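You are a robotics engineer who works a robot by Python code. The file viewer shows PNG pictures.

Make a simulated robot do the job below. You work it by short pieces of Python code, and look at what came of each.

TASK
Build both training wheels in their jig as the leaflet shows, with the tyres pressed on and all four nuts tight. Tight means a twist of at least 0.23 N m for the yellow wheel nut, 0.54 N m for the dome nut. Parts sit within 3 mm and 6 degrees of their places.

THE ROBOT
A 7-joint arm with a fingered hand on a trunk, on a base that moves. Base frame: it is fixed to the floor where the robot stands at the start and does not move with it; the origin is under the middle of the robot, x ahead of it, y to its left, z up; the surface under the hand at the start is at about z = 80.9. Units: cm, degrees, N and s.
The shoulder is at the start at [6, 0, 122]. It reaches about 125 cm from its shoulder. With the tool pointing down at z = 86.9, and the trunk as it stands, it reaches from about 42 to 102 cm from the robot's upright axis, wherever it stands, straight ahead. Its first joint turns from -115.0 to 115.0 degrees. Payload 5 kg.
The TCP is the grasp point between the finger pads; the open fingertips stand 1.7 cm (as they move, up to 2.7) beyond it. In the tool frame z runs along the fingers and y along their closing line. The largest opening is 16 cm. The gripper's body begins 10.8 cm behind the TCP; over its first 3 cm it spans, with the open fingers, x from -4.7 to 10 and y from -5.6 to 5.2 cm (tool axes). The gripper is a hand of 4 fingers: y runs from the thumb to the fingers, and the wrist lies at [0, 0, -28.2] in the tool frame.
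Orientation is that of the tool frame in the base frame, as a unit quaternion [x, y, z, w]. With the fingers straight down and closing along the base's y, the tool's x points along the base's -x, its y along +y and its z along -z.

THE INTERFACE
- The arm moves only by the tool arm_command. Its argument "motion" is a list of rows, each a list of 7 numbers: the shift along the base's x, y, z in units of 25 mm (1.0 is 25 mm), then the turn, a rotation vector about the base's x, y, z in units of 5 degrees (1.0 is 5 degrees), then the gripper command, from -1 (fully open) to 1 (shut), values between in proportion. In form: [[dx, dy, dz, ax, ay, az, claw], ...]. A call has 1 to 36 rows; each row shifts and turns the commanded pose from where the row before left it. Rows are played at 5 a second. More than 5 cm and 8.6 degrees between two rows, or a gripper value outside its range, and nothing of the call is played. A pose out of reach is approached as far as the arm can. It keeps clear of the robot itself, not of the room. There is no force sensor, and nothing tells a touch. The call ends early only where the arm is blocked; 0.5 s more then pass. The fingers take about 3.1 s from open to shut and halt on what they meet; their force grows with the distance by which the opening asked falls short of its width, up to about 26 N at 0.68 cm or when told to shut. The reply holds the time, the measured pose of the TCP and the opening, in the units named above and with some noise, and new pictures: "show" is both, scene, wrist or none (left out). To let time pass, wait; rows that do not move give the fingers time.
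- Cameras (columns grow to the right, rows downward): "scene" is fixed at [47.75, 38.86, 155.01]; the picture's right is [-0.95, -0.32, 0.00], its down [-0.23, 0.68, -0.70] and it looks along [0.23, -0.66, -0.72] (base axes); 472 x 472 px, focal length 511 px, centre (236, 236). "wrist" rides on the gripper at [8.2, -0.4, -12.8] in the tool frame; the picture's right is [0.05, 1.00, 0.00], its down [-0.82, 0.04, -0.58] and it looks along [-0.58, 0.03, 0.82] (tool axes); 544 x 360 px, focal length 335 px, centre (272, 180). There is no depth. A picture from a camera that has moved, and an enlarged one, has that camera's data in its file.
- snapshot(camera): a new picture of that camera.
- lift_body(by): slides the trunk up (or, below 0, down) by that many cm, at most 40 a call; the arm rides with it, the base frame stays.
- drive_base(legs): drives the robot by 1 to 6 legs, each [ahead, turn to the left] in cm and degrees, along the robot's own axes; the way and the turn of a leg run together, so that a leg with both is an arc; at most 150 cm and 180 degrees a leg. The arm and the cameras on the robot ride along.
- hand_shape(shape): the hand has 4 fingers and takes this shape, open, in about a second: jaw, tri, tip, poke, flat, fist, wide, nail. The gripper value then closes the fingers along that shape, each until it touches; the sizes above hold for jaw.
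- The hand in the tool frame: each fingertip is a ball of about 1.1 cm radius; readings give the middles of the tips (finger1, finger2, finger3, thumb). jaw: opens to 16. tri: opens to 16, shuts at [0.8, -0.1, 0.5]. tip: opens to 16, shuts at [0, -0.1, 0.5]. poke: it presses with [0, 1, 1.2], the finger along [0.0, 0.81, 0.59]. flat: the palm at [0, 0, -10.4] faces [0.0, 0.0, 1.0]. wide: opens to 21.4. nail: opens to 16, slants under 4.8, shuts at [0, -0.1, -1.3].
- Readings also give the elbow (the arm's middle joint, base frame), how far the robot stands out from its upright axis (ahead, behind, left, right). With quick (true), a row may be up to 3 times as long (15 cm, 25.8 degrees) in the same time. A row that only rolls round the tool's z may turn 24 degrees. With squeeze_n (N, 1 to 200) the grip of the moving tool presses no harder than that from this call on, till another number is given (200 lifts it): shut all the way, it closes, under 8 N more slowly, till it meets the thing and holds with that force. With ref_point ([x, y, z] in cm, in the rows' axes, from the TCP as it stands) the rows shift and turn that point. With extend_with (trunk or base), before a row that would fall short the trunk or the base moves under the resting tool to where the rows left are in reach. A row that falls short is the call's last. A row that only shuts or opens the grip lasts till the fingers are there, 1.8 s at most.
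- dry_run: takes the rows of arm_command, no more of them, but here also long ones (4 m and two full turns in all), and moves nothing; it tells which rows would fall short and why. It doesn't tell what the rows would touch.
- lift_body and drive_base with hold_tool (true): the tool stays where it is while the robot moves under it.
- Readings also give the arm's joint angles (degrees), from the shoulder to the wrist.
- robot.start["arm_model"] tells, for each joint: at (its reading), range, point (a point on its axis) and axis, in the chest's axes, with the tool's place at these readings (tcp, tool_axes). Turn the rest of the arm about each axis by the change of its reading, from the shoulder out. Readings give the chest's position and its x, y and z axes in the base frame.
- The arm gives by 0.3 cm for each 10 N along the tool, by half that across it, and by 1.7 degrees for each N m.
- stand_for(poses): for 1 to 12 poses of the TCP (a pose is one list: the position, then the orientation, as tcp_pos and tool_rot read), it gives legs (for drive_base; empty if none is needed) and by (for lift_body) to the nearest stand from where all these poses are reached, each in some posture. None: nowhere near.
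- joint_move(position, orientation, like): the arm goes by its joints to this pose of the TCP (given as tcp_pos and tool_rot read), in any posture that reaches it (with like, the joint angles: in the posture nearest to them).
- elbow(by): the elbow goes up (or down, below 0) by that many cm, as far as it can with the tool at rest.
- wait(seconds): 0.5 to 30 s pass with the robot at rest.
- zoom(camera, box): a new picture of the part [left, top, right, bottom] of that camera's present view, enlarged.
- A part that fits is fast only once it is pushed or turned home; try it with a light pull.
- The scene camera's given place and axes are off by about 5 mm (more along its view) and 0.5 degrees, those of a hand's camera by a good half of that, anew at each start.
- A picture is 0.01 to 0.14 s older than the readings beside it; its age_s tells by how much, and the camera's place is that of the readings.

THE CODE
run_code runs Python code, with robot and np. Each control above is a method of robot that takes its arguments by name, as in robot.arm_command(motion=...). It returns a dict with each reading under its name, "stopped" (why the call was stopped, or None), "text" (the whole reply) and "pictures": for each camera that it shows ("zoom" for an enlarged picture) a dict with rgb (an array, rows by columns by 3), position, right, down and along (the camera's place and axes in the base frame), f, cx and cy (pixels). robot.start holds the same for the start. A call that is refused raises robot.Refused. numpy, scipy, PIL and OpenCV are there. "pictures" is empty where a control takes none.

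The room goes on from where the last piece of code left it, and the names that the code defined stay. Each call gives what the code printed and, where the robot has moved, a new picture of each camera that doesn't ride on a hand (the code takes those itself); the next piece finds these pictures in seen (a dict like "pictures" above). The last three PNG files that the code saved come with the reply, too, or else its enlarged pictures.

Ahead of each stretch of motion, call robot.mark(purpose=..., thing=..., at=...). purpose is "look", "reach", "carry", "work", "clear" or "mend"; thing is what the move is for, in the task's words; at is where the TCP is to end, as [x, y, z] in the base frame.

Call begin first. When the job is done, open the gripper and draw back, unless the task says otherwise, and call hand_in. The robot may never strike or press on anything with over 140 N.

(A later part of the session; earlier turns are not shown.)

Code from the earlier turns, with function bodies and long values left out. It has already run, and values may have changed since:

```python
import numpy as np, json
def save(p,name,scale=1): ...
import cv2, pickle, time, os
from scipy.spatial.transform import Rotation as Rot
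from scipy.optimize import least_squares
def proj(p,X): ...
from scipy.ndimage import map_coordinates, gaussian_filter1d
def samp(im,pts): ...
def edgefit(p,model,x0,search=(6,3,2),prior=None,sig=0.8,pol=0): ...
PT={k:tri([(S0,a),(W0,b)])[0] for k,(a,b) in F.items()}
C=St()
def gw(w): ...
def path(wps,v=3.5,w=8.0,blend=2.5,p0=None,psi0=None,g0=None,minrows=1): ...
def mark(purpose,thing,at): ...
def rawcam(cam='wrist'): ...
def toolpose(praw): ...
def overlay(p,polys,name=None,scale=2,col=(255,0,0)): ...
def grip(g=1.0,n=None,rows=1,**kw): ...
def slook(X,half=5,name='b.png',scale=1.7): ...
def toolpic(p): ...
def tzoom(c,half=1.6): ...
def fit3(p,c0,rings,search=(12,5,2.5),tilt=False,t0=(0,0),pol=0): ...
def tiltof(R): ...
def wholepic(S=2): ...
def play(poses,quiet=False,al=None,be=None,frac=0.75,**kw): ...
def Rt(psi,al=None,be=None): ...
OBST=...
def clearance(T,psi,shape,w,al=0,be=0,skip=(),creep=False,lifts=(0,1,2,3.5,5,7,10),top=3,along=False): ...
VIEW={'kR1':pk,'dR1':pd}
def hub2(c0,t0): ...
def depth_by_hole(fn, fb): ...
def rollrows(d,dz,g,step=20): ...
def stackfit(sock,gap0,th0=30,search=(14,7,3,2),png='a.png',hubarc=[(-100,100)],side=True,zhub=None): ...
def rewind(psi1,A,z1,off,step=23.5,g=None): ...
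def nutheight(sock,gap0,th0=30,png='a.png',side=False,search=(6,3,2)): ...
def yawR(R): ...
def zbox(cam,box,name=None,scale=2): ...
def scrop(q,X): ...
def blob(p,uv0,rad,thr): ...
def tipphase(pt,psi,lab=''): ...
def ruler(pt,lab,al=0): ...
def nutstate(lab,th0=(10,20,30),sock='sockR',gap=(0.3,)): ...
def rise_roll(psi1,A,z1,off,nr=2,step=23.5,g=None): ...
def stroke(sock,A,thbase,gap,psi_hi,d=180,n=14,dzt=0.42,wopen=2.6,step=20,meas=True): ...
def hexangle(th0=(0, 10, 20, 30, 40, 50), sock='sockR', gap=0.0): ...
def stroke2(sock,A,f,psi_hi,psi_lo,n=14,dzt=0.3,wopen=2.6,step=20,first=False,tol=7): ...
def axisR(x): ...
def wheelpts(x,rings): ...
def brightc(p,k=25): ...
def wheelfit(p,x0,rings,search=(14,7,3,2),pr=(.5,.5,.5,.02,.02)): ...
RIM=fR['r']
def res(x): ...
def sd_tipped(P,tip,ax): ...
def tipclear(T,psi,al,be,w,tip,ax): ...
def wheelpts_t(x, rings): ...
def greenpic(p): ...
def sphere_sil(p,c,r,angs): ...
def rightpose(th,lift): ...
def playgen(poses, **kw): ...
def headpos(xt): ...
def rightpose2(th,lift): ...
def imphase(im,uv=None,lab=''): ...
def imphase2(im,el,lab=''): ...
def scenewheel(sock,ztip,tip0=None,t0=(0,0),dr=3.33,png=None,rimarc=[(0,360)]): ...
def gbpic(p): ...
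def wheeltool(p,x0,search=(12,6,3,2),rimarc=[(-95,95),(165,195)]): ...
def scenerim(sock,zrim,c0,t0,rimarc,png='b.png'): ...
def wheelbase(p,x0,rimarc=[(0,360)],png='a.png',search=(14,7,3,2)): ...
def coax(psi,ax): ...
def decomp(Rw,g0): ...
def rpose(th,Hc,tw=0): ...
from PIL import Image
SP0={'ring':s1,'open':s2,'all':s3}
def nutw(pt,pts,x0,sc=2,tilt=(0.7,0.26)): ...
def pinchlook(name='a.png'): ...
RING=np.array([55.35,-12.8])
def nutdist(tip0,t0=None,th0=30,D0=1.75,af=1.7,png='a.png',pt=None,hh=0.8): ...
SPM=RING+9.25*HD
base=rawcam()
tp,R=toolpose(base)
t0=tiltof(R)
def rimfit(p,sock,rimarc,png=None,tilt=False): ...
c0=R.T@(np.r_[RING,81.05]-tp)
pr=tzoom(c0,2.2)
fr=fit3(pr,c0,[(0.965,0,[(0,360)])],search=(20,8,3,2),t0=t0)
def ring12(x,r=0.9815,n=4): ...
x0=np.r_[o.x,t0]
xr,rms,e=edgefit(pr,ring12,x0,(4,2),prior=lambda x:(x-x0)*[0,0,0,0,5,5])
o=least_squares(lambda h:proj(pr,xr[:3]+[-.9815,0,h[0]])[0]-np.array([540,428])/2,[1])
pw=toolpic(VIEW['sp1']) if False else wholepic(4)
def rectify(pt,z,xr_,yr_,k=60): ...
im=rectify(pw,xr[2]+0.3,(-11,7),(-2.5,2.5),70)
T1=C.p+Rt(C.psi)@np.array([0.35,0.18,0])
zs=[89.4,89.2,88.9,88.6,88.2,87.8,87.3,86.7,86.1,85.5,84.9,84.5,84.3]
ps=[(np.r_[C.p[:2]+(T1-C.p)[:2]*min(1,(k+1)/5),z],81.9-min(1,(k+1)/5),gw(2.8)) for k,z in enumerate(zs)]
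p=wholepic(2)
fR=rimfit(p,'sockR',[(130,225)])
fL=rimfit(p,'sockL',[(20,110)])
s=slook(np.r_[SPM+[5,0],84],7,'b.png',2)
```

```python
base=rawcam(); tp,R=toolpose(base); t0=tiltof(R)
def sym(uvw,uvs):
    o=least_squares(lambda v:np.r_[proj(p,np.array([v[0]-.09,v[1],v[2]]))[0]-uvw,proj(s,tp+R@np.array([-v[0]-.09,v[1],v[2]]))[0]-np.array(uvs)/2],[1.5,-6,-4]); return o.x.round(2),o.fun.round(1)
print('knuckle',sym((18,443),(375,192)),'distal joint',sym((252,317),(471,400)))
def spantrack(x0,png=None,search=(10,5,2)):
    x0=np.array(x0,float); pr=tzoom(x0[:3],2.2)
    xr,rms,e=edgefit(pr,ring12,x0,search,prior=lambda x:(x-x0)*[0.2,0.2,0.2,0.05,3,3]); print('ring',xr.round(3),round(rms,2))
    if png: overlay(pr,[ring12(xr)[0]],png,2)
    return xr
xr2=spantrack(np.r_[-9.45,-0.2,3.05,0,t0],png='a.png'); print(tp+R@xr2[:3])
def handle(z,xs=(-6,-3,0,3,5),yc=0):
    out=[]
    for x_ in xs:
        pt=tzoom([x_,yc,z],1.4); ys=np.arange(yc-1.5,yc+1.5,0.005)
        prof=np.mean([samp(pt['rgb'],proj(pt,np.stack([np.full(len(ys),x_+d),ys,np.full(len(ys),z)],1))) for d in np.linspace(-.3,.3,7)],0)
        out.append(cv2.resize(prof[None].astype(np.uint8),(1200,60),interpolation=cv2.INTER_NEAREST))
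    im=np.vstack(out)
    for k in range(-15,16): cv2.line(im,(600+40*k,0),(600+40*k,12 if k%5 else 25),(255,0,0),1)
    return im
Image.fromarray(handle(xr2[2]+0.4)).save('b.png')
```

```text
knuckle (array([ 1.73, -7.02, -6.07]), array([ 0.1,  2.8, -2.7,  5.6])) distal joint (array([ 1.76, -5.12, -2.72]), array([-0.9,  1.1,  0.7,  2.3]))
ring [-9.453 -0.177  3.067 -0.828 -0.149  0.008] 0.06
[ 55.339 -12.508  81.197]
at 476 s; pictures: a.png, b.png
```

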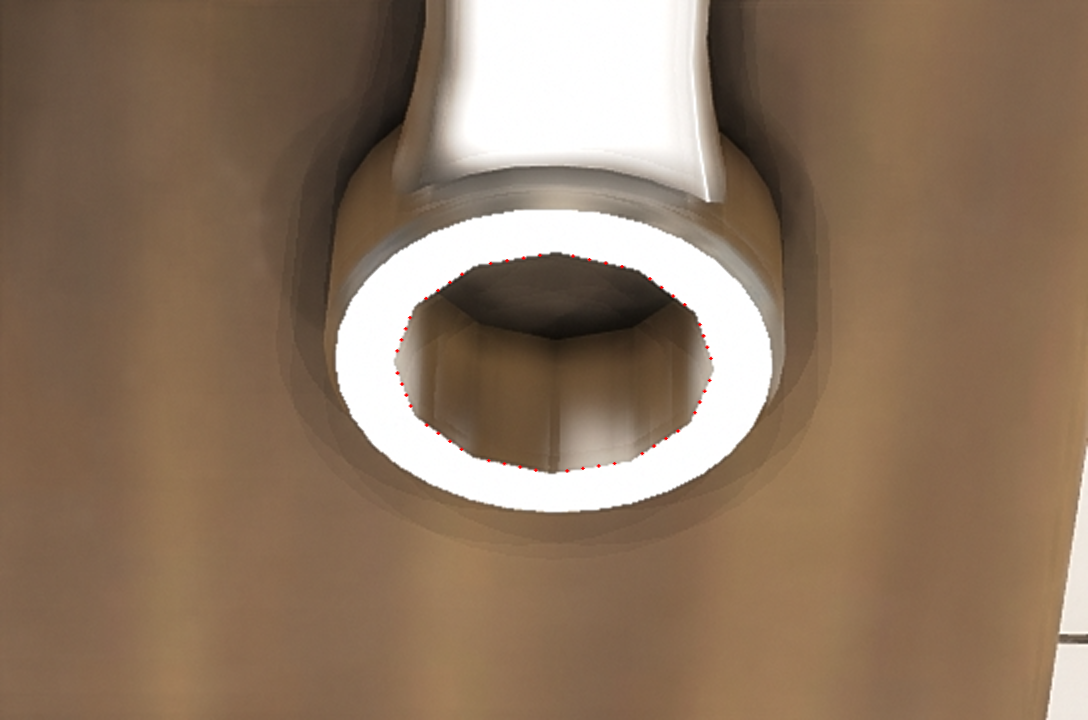

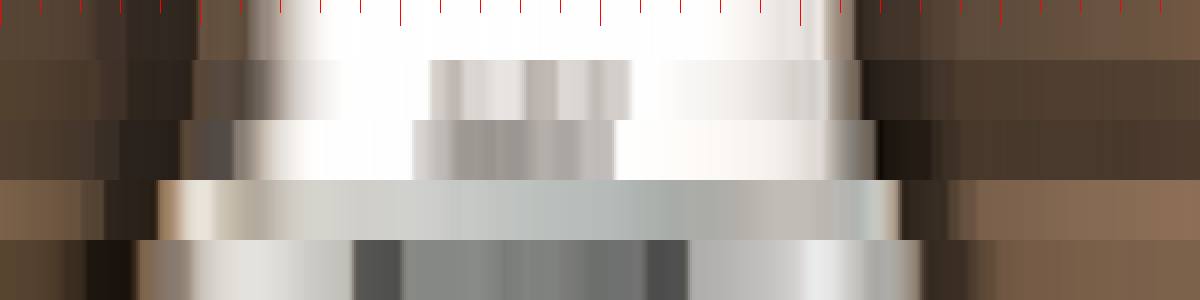

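```python
T=C.p+Rt(C.psi)@np.array([-0.17,-0.02,4.3])
ps=[(np.r_[T[:2],z],C.psi,C.g) for z in (83.6,82.4,81.2,80.4,T[2])]
play(ps)
p=wholepic(2); fR=rimfit(p,'sockR',[(110,180)])
xr3=spantrack(np.r_[-9.28,-0.16,-1.1,0,t0]); print(C.last['fingertips'])
save(p,'a.png',1)
s=slook(np.r_[SPM+[3,0],82],5,'b.png',2)
```

```text
t=477.1 cmd=[ 53.866 -22.114  80.   ] psi=80.9 err=[-0.186  0.334 -0.16 ] dpsi=0.18 tilt=[ 0.07 -0.09] w=2.94 j=[66.2, 64.2, 49.3, 122.0, -84.9, 43.0, -127.3] 
sockR rim [  7.554 -11.182  -4.733] pred [  8.03  -10.33   -5.758] rms 0.32 []
ring [-9.216 -0.219 -1.277 -0.725 -0.151 -0.008] 0.03
[[3.03, 12.5, -1.45], [0.0, 2.48, -1.29], [-2.93, 12.51, -1.45], [0.03, -2.71, -1.39]]
at 477 s; pictures: scene, a.png, b.png
```

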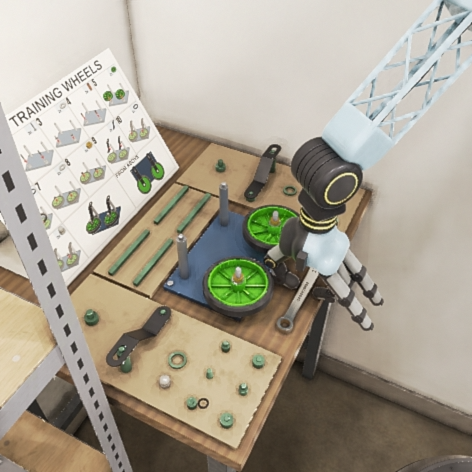

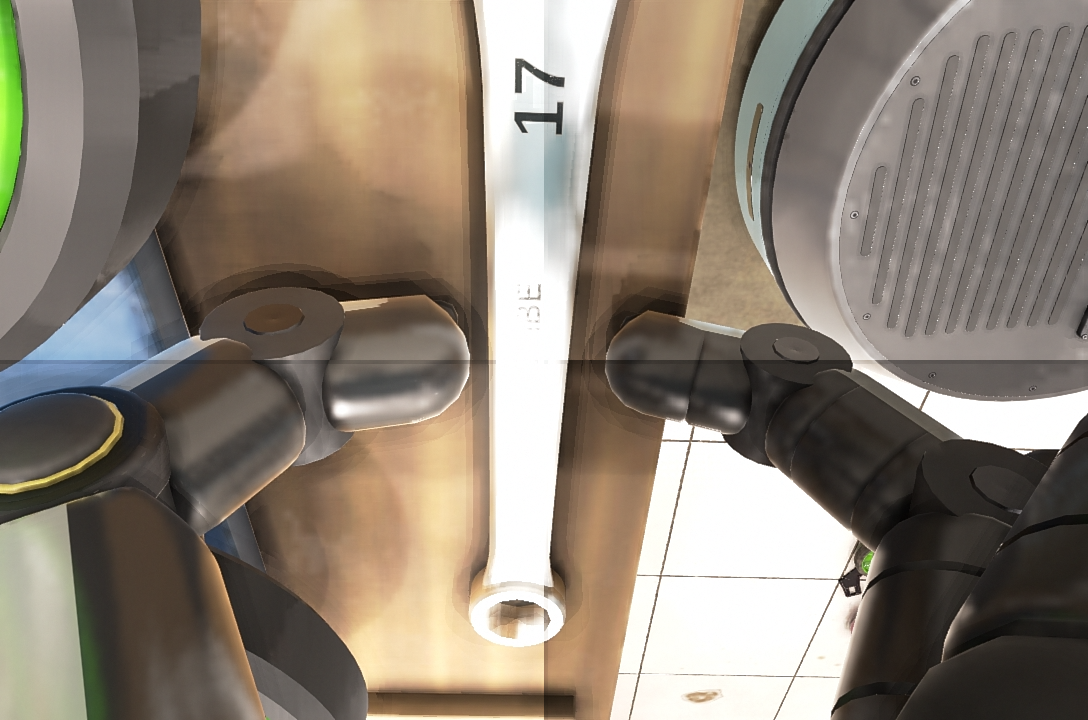

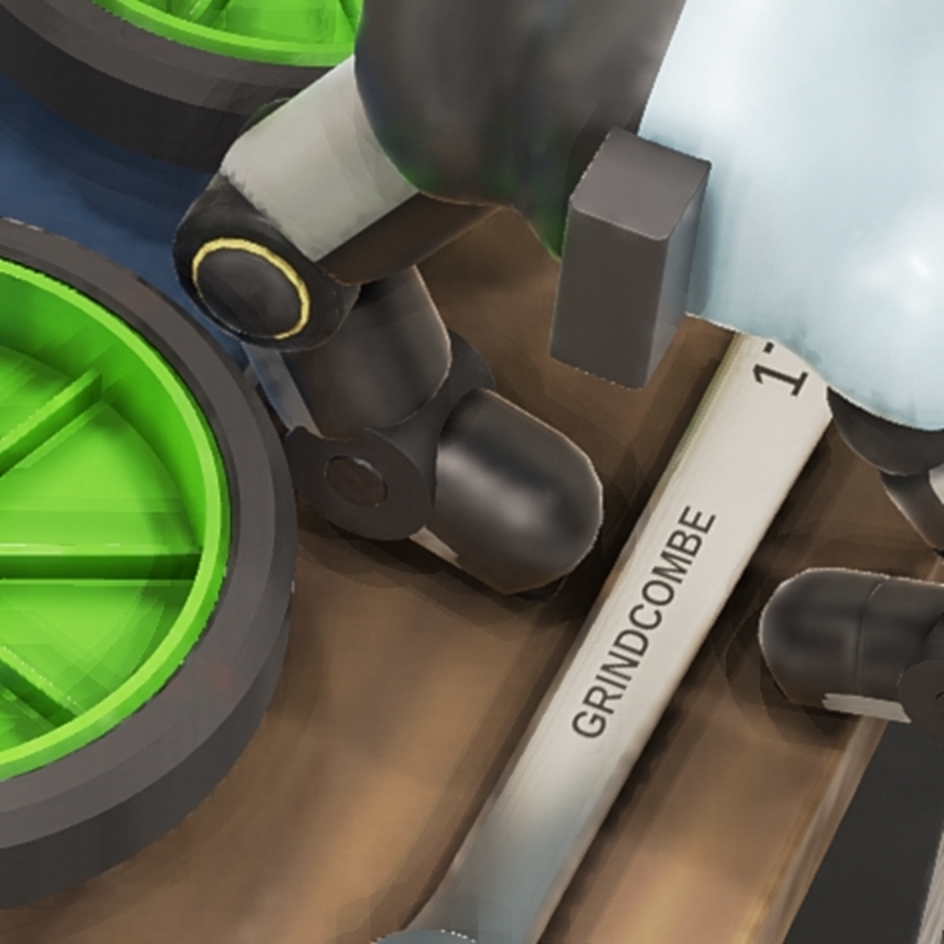

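```python
grip(1.0,5)
xr4=spantrack(xr3)
pt=tzoom([-0.1,-0.15,-0.6],2.2); save(pt,'a.png',2)
s=slook(np.r_[SPM,81],3,'b.png',2)
```

```text
t=477.8 cmd=[ 53.866 -22.114  80.   ] psi=80.9 err=[-0.146  0.324 -0.15 ] dpsi=0.18 tilt=[ 0.07 -0.09] w=1.92 j=[66.2, 64.1, 49.3, 122.0, -85.0, 43.0, -127.2] 
  tips [[3.03, 12.5, -1.45], [0.02, 1.72, -1.14], [-2.93, 12.51, -1.45], [0.02, -2.21, -1.41]]
ring [-9.241 -0.154 -1.297 -1.023 -0.21  -0.073] 0.03
at 478 s; pictures: scene, a.png, b.png
```

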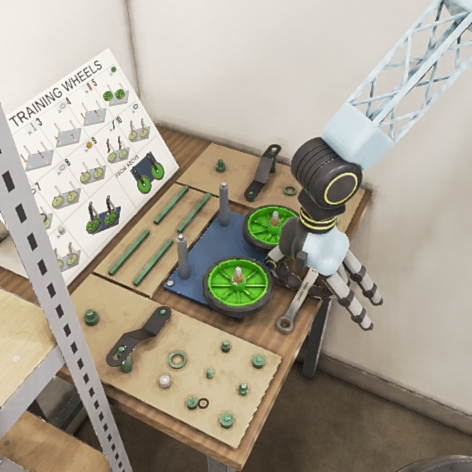

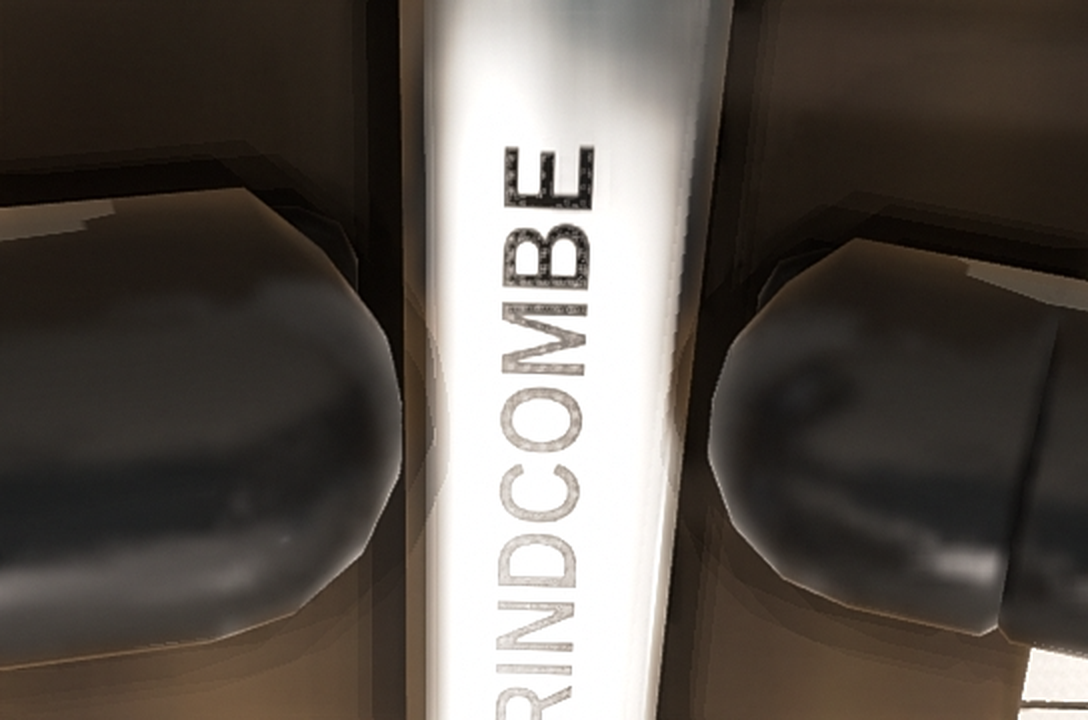

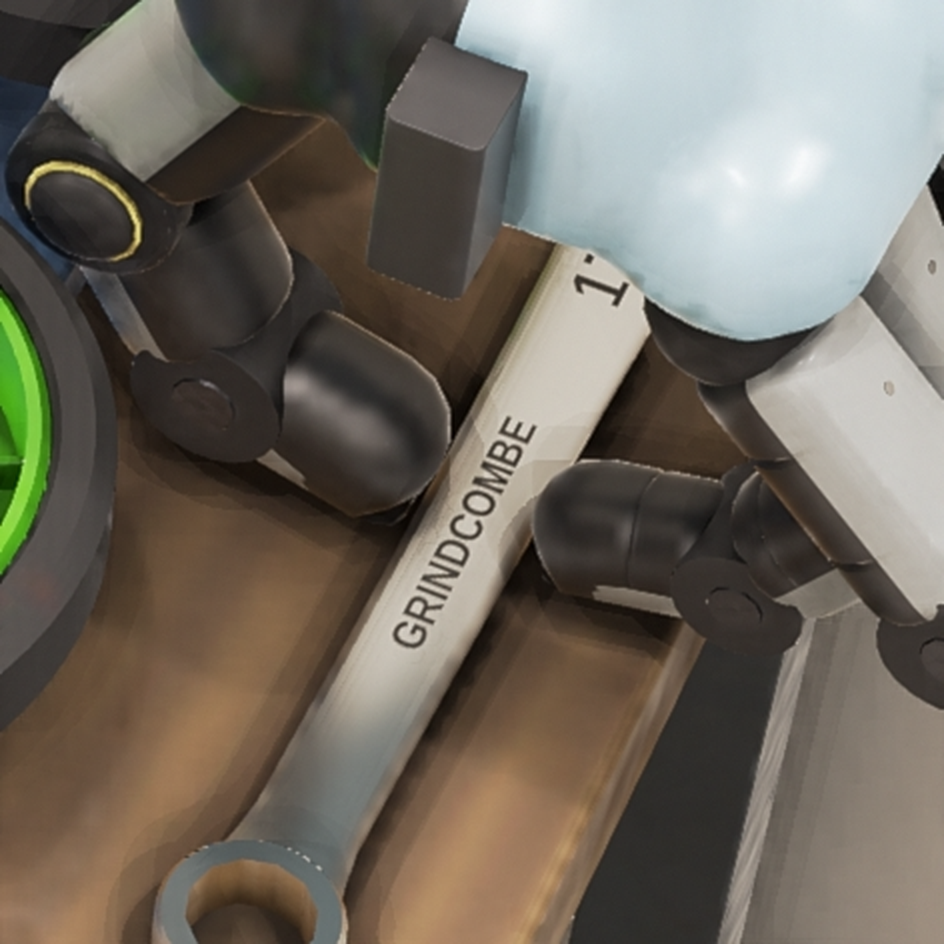

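```python
grip(1.0,12,rows=2)
xr4=spantrack(xr3)
pt=tzoom([-0.1,-0.15,-0.6],2.2); save(pt,'a.png',2)
s=slook(np.r_[SPM,81],3,'b.png',2)
```

```text
t=478.8 cmd=[ 53.866 -22.114  80.   ] psi=80.9 err=[-0.336  0.334 -0.11 ] dpsi=0.18 tilt=[ 0.07 -0.09] w=1.18 j=[66.3, 64.1, 49.4, 122.0, -84.9, 43.0, -127.2] 
  tips [[3.0, 11.42, -0.57], [0.05, 1.54, -1.24], [-3.01, 11.29, -0.5], [-0.03, -1.96, -1.34]]
ring [-9.263 -0.186 -1.23  -0.657 -0.186 -0.076] 0.02
at 479 s; pictures: scene, a.png, b.png
```

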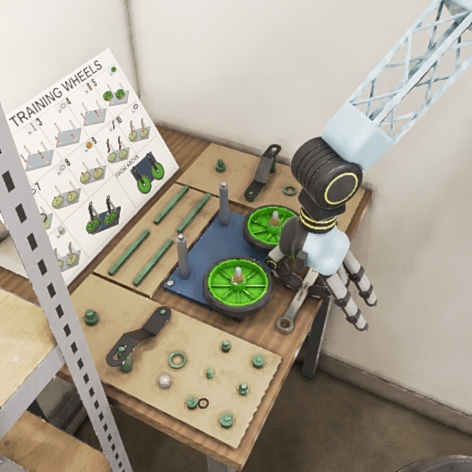

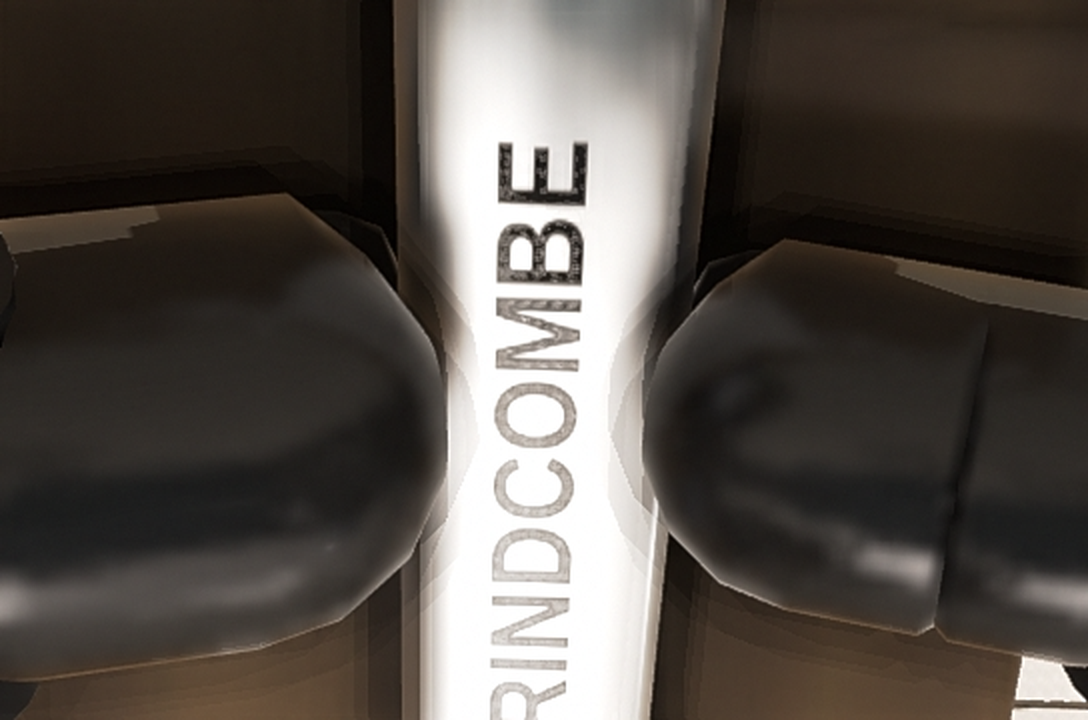

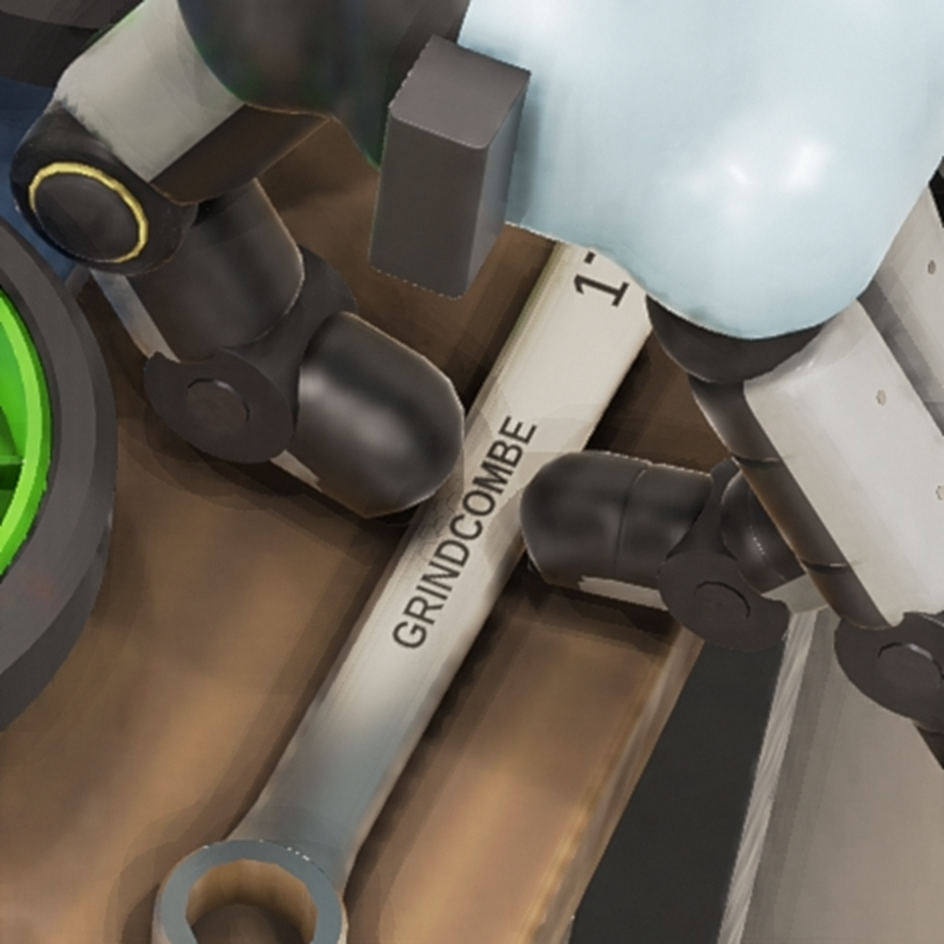

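```python
mark('carry','spanner',np.r_[C.p[:2],93])
play([(C.p+[0,0,z],C.psi,1.0) for z in (0.6,1.4,2.2,3.0)])
print(C.last['fingertips'])
p=wholepic(2); save(p,'a.png',1)
xr5=spantrack(xr4,search=(30,12,5,2))
s=slook(np.r_[SPM,83],11,'b.png',2)
```

```text
t=480.1 cmd=[ 53.866 -22.114  83.   ] psi=80.9 err=[-0.336  0.244 -0.11 ] dpsi=0.18 tilt=[ 0.24 -0.1 ] w=0.83 j=[67.7, 61.6, 51.9, 123.1, -81.4, 44.2, -129.3] 
[[3.0, 10.47, -0.12], [-0.05, 1.38, -1.12], [-3.01, 11.29, -0.5], [0.04, -1.92, -1.41]]
ring [-4.973 -0.251 -3.908 -2.755 -0.322  4.9  ] 0.21
at 480 s; pictures: scene, a.png, b.png
```

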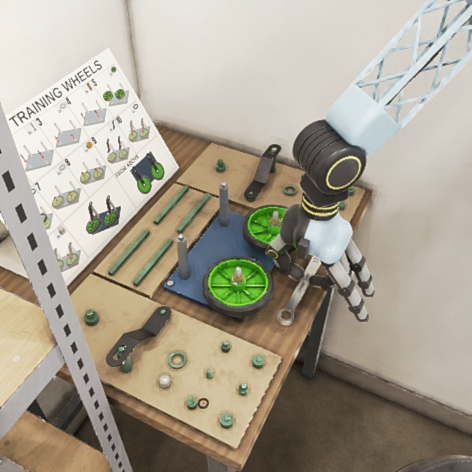

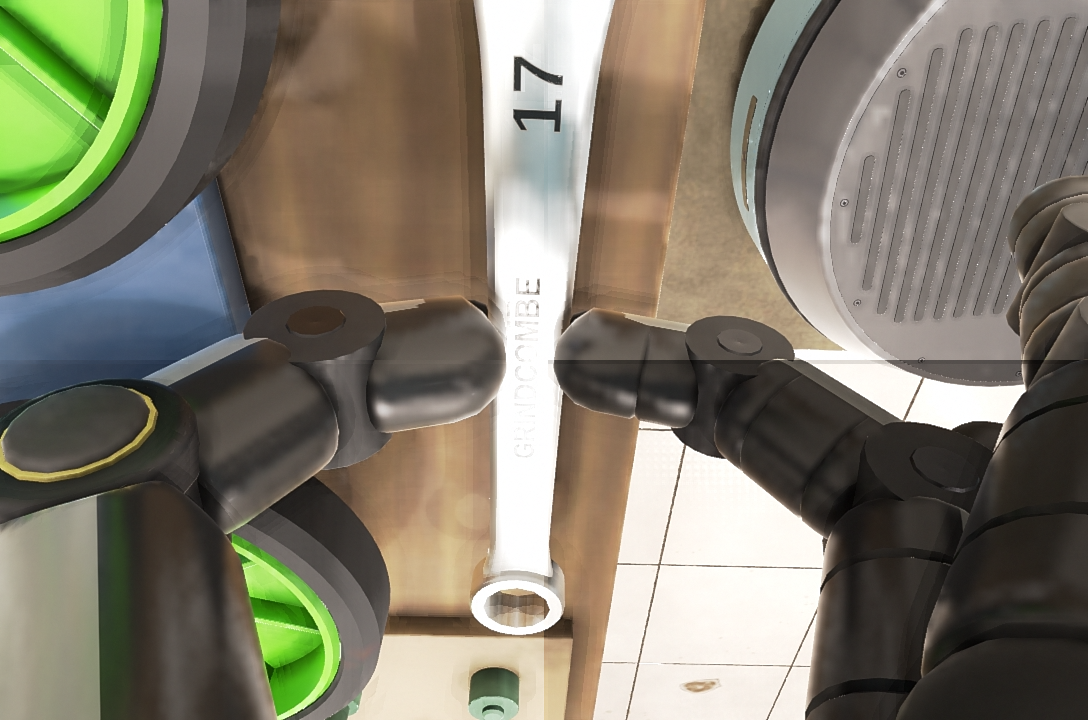

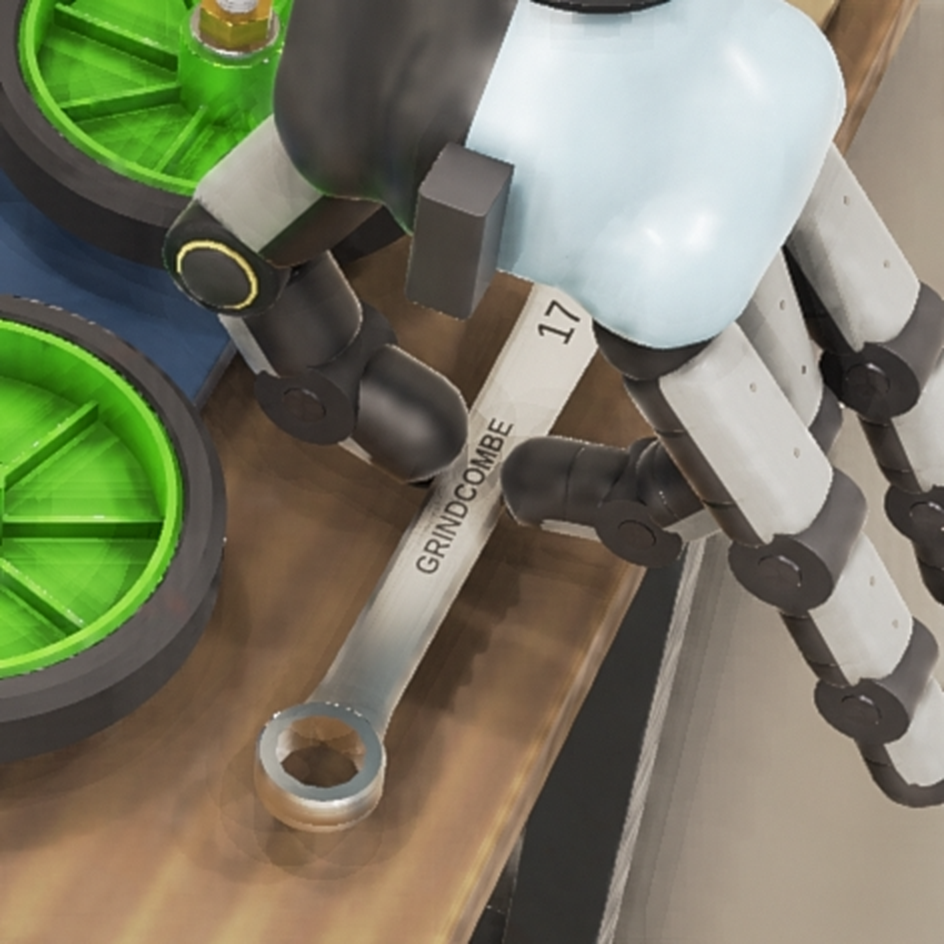

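```python
xr5=spantrack(np.r_[-9.25,-0.22,-0.85,0,0,2],search=(14,6,3,2))
s1,s2,s3=SP0['ring'],SP0['open'],SP0['all']
# ring in scene
def ringb(x):
    A,B=ring12(np.r_[0,0,0,x[2],0,0]); c=np.array([x[0],x[1],81.2]); return A+c,B+c
xb,rms,e=edgefit(s1,ringb,[55.34,-12.7,-99],(5,3,2)); print('ring',xb,rms)
def sp_rect(pic,z,org,ang,sr,tr,k):
    d=np.array([np.cos(np.radians(ang)),np.sin(np.radians(ang))]); n=np.array([-d[1],d[0]])
    S_,T_=np.meshgrid(sr[0]+(np.arange(int((sr[1]-sr[0])*k))+.5)/k,tr[1]-(np.arange(int((tr[1]-tr[0])*k))+.5)/k)
    P_=org[None,None]+S_[...,None]*d+T_[...,None]*n
    uv=proj(pic,np.c_[P_.reshape(-1,2),np.full(S_.size,z)]).reshape(S_.shape+(2,))
    return cv2.remap(pic['rgb'],(uv[...,0]-.5).astype(np.float32),(uv[...,1]-.5).astype(np.float32),cv2.INTER_CUBIC)
im=sp_rect(s3,80.75,xb[:2],-99.0,(-2,21),(-3,3),60); cv2.line(im,(0,180),(im.shape[1],180),(255,0,0),1); Image.fromarray(im).save('a.png')
im=sp_rect(s2,80.8,xb[:2],-99.0,(13,21),(-2.5,3),160); cv2.line(im,(0,480),(im.shape[1],480),(255,0,0),1); Image.fromarray(im).save('b.png')
```

```text
ring [-9.266 -0.241 -0.869 -0.671 -1.308  0.629] 0.03
ring [ 55.33  -12.691 -95.223] 0.23749596838500475
at 480 s; pictures: a.png, b.png
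```

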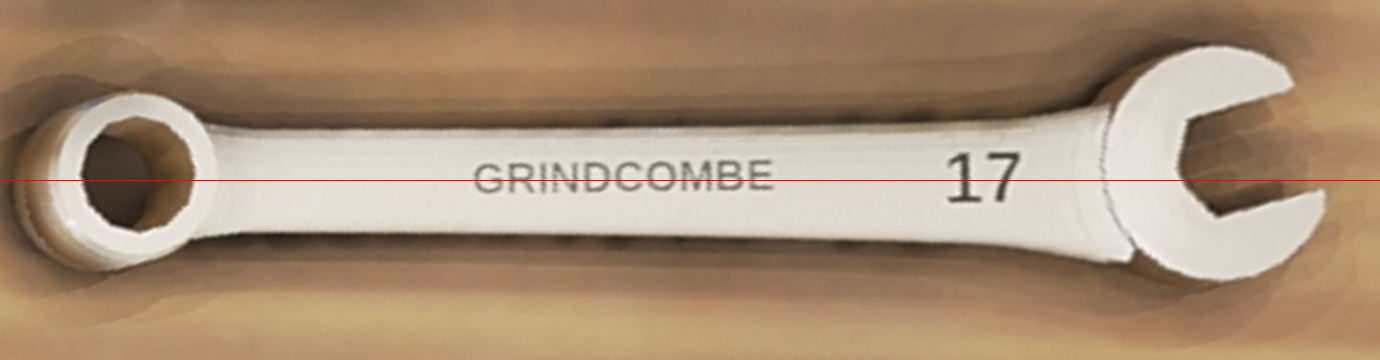

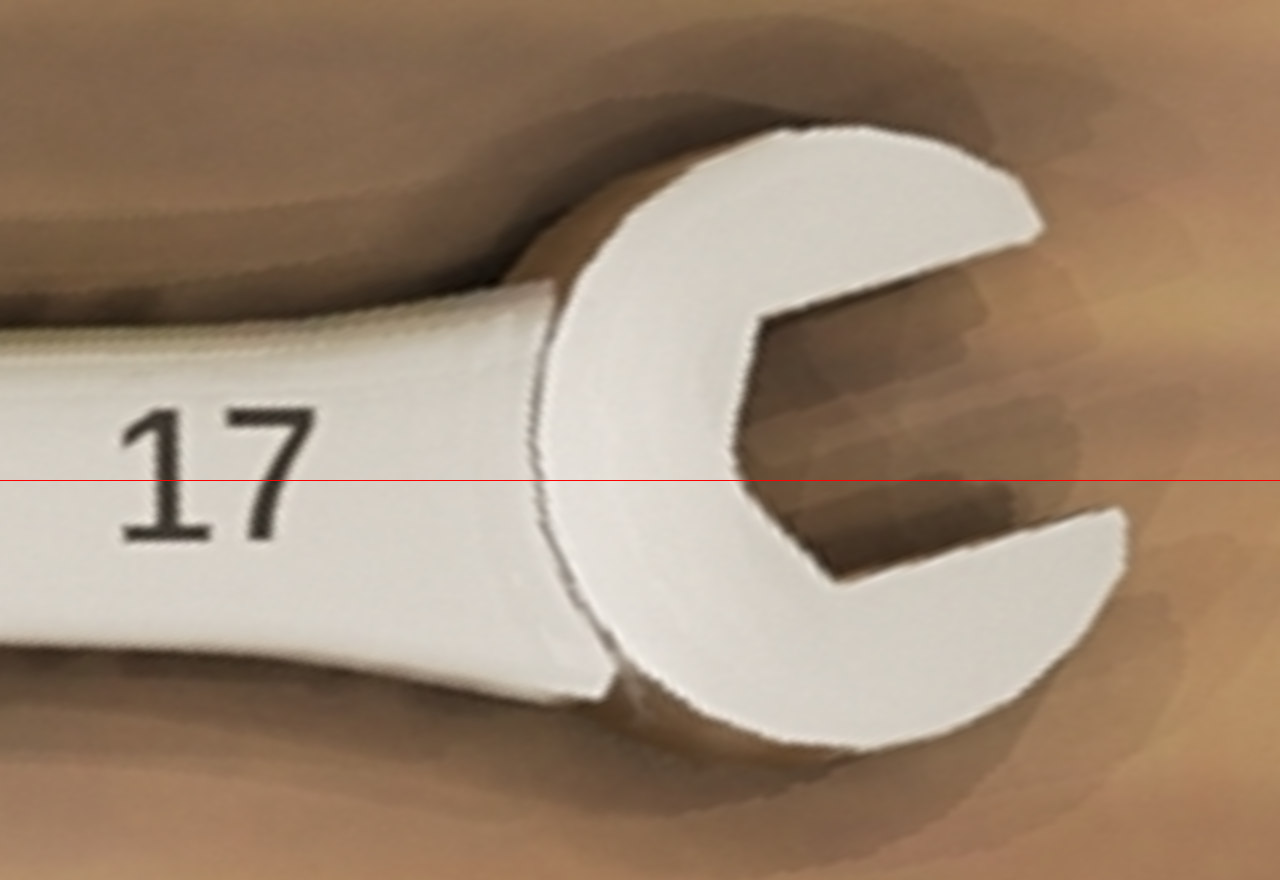

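```python
HS=np.array([3.45,6.45,9.45,12.45,14.45]); HW=np.array([1.645,1.67,1.74,1.855,1.955])*1.012
def SR(x): return Rot.from_rotvec(np.radians([0,0,x[3]])).as_matrix()@Rot.from_rotvec(np.radians([0,x[4],0])).as_matrix()@Rot.from_rotvec(np.radians([x[5],0,0])).as_matrix()
def sp2tool(x,Q):   # Q: (s,t,h) h up from the mid-plane; x = mid-plane point at s=9.25, yaw, pitch, roll
    Q=np.atleast_2d(Q).astype(float); return np.c_[Q[:,0]-9.25,-Q[:,1],-Q[:,2]]@SR(x).T+x[:3]
def ringQ(n=3):
    A=[];B=[]
    for k in range(12):
        q0=np.array([np.cos(k*np.pi/6),np.sin(k*np.pi/6),0])*.9815; q1=np.array([np.cos((k+1)*np.pi/6),np.sin((k+1)*np.pi/6),0])*.9815
        for t in np.linspace(.25,.75,n): A.append(q0+(q1-q0)*t+[0,0,.55]); B.append(q0+(q1-q0)*(t+.02)+[0,0,.55])
    return np.array(A),np.array(B)
def handQ(ss):
    w=lambda s:np.interp(s,HS,HW)/2
    A=[[s,sg*w(s),0] for s in ss for sg in(-1,1)]; B=[[s+.02,sg*w(s+.02),0] for s in ss for sg in(-1,1)]; return np.array(A),np.array(B)
def multifit(items,x0,search,prior):
    """items: list of (picture, model(x)->(A,B))"""
    x=np.array(x0,float)
    for s in search:
        dat=[]
        for p_,model in items:
            A,B=model(x); a=proj(p_,A); t=proj(p_,B)-a; t/=np.linalg.norm(t,axis=1)[:,None]; n=np.stack([t[:,1],-t[:,0]],1)
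            ds=np.arange(-s-2,s+2.01,0.25); prof=sum(samp(p_['rgb'],a[:,None]+n[:,None]*ds[None,:,None]+tt*t[:,None]) for tt in (-2,-1,0,1,2))/5
            gm=np.linalg.norm(gaussian_filter1d(np.log(prof+12.),0.8/0.25,axis=1,order=1),axis=2); gm=gm*np.exp(-0.25*(ds/(1.3*s))**2)[None]; gm[:,np.abs(ds)>s]=0
            j=gm.argmax(1); w=gm.max(1); w=np.minimum(1,w/(np.median(w)+1e-9)); H_,W_=p_['rgb'].shape[:2]
            w=w*((a[:,0]>3)&(a[:,0]<W_-3)&(a[:,1]>3)&(a[:,1]<H_-3)); dat.append((p_,model,n,a+n*ds[j][:,None],w))
        o=least_squares(lambda x:np.concatenate([((proj(p_,m(x)[0])-e)*n).sum(1)*w for p_,m,n,e,w in dat]+[prior(x)]),x,loss='cauchy',f_scale=max(0.7,s/5)); x=o.x
    return x,np.median(np.abs(o.fun))
JA=np.radians(15.3); JD=np.array([np.cos(JA),np.sin(JA),0]); JN=np.array([-np.sin(JA),np.cos(JA),0]); APEX=np.array([17.54,0.05,0]); JW=APEX+1.28*JD
def sptrack(x0,png='a.png',search=(8,4,2),extra=()):
    x0=np.array(x0,float); items=[]
    for c,hf,Q in (((0,0,.55),2.0,ringQ()),((5.2,0,0),1.7,handQ(np.linspace(4,6.4,7))),((13.2,0,0),1.6,handQ(np.linspace(11.9,14.45,10)))):
        items.append((tzoom(sp2tool(x0,c)[0],hf),(lambda x,Q=Q:(sp2tool(x,Q[0]),sp2tool(x,Q[1])))))
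    x,rms=multifit(items,x0,search,lambda x:(x-x0)*[1,1,1,.1,.1,.3])
    print('spanner',x.round(3),'rms',round(rms,2),'jaw',sp2tool(x,JW)[0].round(3))
    if png: Image.fromarray(np.vstack([np.hstack([overlay(p_,[m(x)[0]],None,1)[:,40:500] for p_,m in items])])).save(png)
    return x
XS=sptrack([-0.02,-0.22,-0.39,0,0.4,0])
```

```text
spanner [-0.033 -0.237 -0.422  0.015  0.738 -0.936] rms 0.2 jaw [ 9.491 -0.623 -0.539]
at 480 s; pictures: a.png
```

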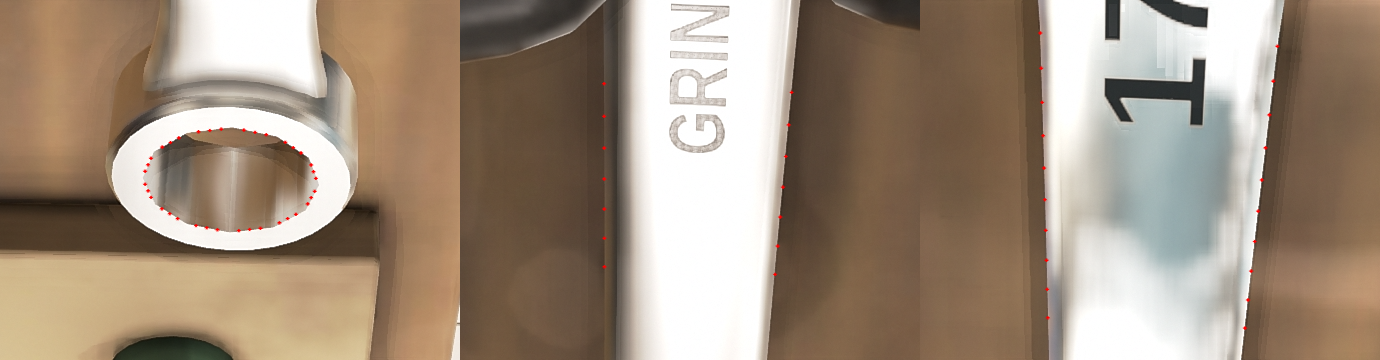

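```python
def spclear(T,psi,al=0,be=0,skip=(),top=2):
    Q=np.array([[s,0,0] for s in np.arange(0,18,1.5)]+[[18.3,0.3,0]]); rr=np.r_[1.45,np.full(11,1.0),2.0]
    P=sp2tool(XS,Q)@Rt(psi,al,be).T+T; out=[]
    for k,f in OBST.items():
        if k in skip: continue
        d=np.min([f(P+np.array([np.cos(a),np.sin(a),0])*rr[:,None]+[0,0,-.5]) for a in np.arange(0,6.28,.785)],0); out.append((round(float(d.min()),2),k,'sp%d'%d.argmin()))
    return sorted(out)[:top]
def jawT(X,psi,al=0,be=0): return np.array(X,float)-Rt(psi,al,be)@sp2tool(XS,JW)[0]
psiR=-98.4
XR=np.r_[PT['sockR'][:2]+[0,-0.05],90.4]
TR=jawT(XR,psiR); print(TR)
ps=path([(np.r_[C.p[:2],88.5],80.9,1.0),(np.r_[54.5,-27,91.8],45,1.0),(np.r_[58.0,-39.5,92.0],-50,1.0),(TR,psiR,1.0)],v=1.6,w=8.0,blend=3)
for k,(q,a,g) in enumerate(ps):
    print(k,q.round(1),round(a),clearance(q,a,'nail',1.0,0,0,skip=('yL','yR'),creep=True,lifts=(0,),top=1),spclear(q,a,skip=('yL','yR'),top=1))
```

```text
[ 61.91  -40.825  89.861]
0 [ 53.9 -22.1  83.9] 81 [(1.84, 'wheelR', 'thumb')] [(1.41, 'wheelR', 'sp12')]
1 [ 53.9 -22.1  85.5] 81 [(2.55, 'wheelR', 'thumb')] [(1.41, 'wheelR', 'sp12')]
2 [ 53.9 -22.3  87. ] 80 [(3.44, 'wheelR', 'thumb')] [(2.0, 'wheelR', 'sp12')]
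3 [ 54.  -22.9  88.5] 75 [(4.23, 'wheelR', 'thumb')] [(2.62, 'wheelL', 'sp0')]
4 [ 54.1 -23.9  89.6] 68 [(4.86, 'wheelR', 'thumb')] [(3.64, 'wheelL', 'sp0')]
5 [ 54.2 -24.9  90.4] 60 [(5.17, 'wheelR', 'thumb')] [(3.96, 'wheelL', 'sp0')]
6 [ 54.4 -26.   91. ] 52 [(4.93, 'wheelR', 'thumb')] [(3.82, 'wheelL', 'sp0')]
7 [ 54.6 -27.1  91.4] 44 [(4.98, 'wheelR', 'thumb')] [(4.57, 'wheelL', 'sp0')]
8 [ 54.8 -28.1  91.7] 36 [(5.25, 'wheelR', 'thumb')] [(5.65, 'wheelR', 'sp3')]
9 [ 55.1 -29.2  91.8] 29 [(5.65, 'wheelR', 'thumb')] [(4.29, 'wheelR', 'sp3')]
10 [ 55.4 -30.2  91.9] 21 [(5.87, 'wheelR', 'thumb')] [(3.02, 'wheelR', 'sp2')]
11 [ 55.7 -31.2  91.9] 13 [(5.85, 'wheelL', 'creep')] [(2.59, 'wheelR', 'sp1')]
12 [ 56.  -32.3  91.9] 5 [(5.56, 'wheelL', 'creep')] [(2.61, 'wheelR', 'sp0')]
13 [ 56.3 -33.3  91.9] -3 [(5.09, 'wheelR', 'creep')] [(2.74, 'wheelR', 'sp2')]
14 [ 56.6 -34.4  91.9] -11 [(4.77, 'wheelR', 'creep')] [(3.72, 'wheelR', 'sp2')]
15 [ 56.9 -35.4  91.9] -19 [(3.24, 'wheelR', 'creep')] [(4.97, 'wheelR', 'sp3')]
16 [ 57.1 -36.4  92. ] -27 [(2.2, 'wheelR', 'creep')] [(6.02, 'wheelR', 'sp3')]
17 [ 57.4 -37.5  92. ] -35 [(2.22, 'wheelR', 'creep')] [(6.16, 'wheelR', 'sp5')]
18 [ 57.8 -38.3  91.9] -43 [(1.84, 'wheelR', 'creep')] [(6.21, 'wheelR', 'sp7')]
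19 [ 58.3 -39.   91.8] -51 [(1.43, 'wheelR', 'creep')] [(6.04, 'wheelR', 'sp8')]
20 [ 58.8 -39.5  91.5] -58 [(1.98, 'wheelR', 'creep')] [(5.74, 'wheelR', 'sp9')]
21 [ 59.3 -39.9  91.3] -66 [(2.37, 'posts', 'idle')] [(5.06, 'wheelR', 'sp12')]
22 [ 60.  -40.2  90.9] -74 [(0.9, 'posts', 'idle')] [(3.36, 'wheelR', 'sp12')]
23 [ 60.6 -40.4  90.6] -82 [(1.13, 'posts', 'idle')] [(1.79, 'wheelR', 'sp12')]
24 [ 61.2 -40.6  90.2] -90 [(2.75, 'posts', 'idle')] [(1.16, 'wheelR', 'sp12')]
25 [ 61.7 -40.7  90. ] -96 [(4.02, 'posts', 'idle')] [(0.98, 'wheelR', 'sp12')]
26 [ 61.9 -40.8  89.9] -98 [(4.62, 'posts', 'creep')] [(0.9, 'wheelR', 'sp11')]
at 480 s; pictures: none, as the robot has not moved
```

```python
ps=path([(np.r_[C.p[:2],88.5],80.9,1.0),(np.r_[54.5,-27,92.3],45,1.0),(np.r_[57.6,-40.2,92.6],-66,1.0),(TR,psiR,1.0)],v=1.6,w=8.0,blend=3)
print([min(clearance(q,a,'nail',1.0,0,0,skip=('yL','yR'),creep=True,lifts=(0,),top=1)[0][0],spclear(q,a,skip=('yL','yR'),top=1)[0][0]) for q,a,g in ps])
mark('carry','spanner',TR)
play(ps)
print(C.last['fingertips'])
XS=sptrack(XS)
w=rawcam(); save(w,'c.png',1.6)
s=slook(XR-[0,2,2],4,'b.png',2)
```

```text
[1.41, 1.41, 2.0, 2.67, 3.76, 4.07, 3.98, 4.67, 5.62, 4.85, 3.69, 3.11, 3.11, 3.18, 3.7, 4.26, 2.99, 2.48, 2.9, 2.18, 2.11, 2.94, 2.19, 1.72, 1.5, 1.06, 0.9]
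t=486.1 cmd=[ 61.91  -40.825  89.861] psi=-98.4 err=[-0.23   0.425 -0.191] dpsi=0.21 tilt=[-0.08  0.09] w=0.6 j=[55.9, 50.1, 27.8, 99.0, -34.3, 39.7, -1.4] 
[[2.96, 9.49, 0.55], [-0.05, 1.38, -1.12], [-2.98, 9.48, 0.54], [-0.04, -1.93, -1.27]]
spanner [ 0.013 -0.211 -0.348  0.079  0.598 -2.043] rms 0.17 jaw [ 9.538 -0.586 -0.434]
at 486 s; pictures: scene, a.png, c.png, b.png
```

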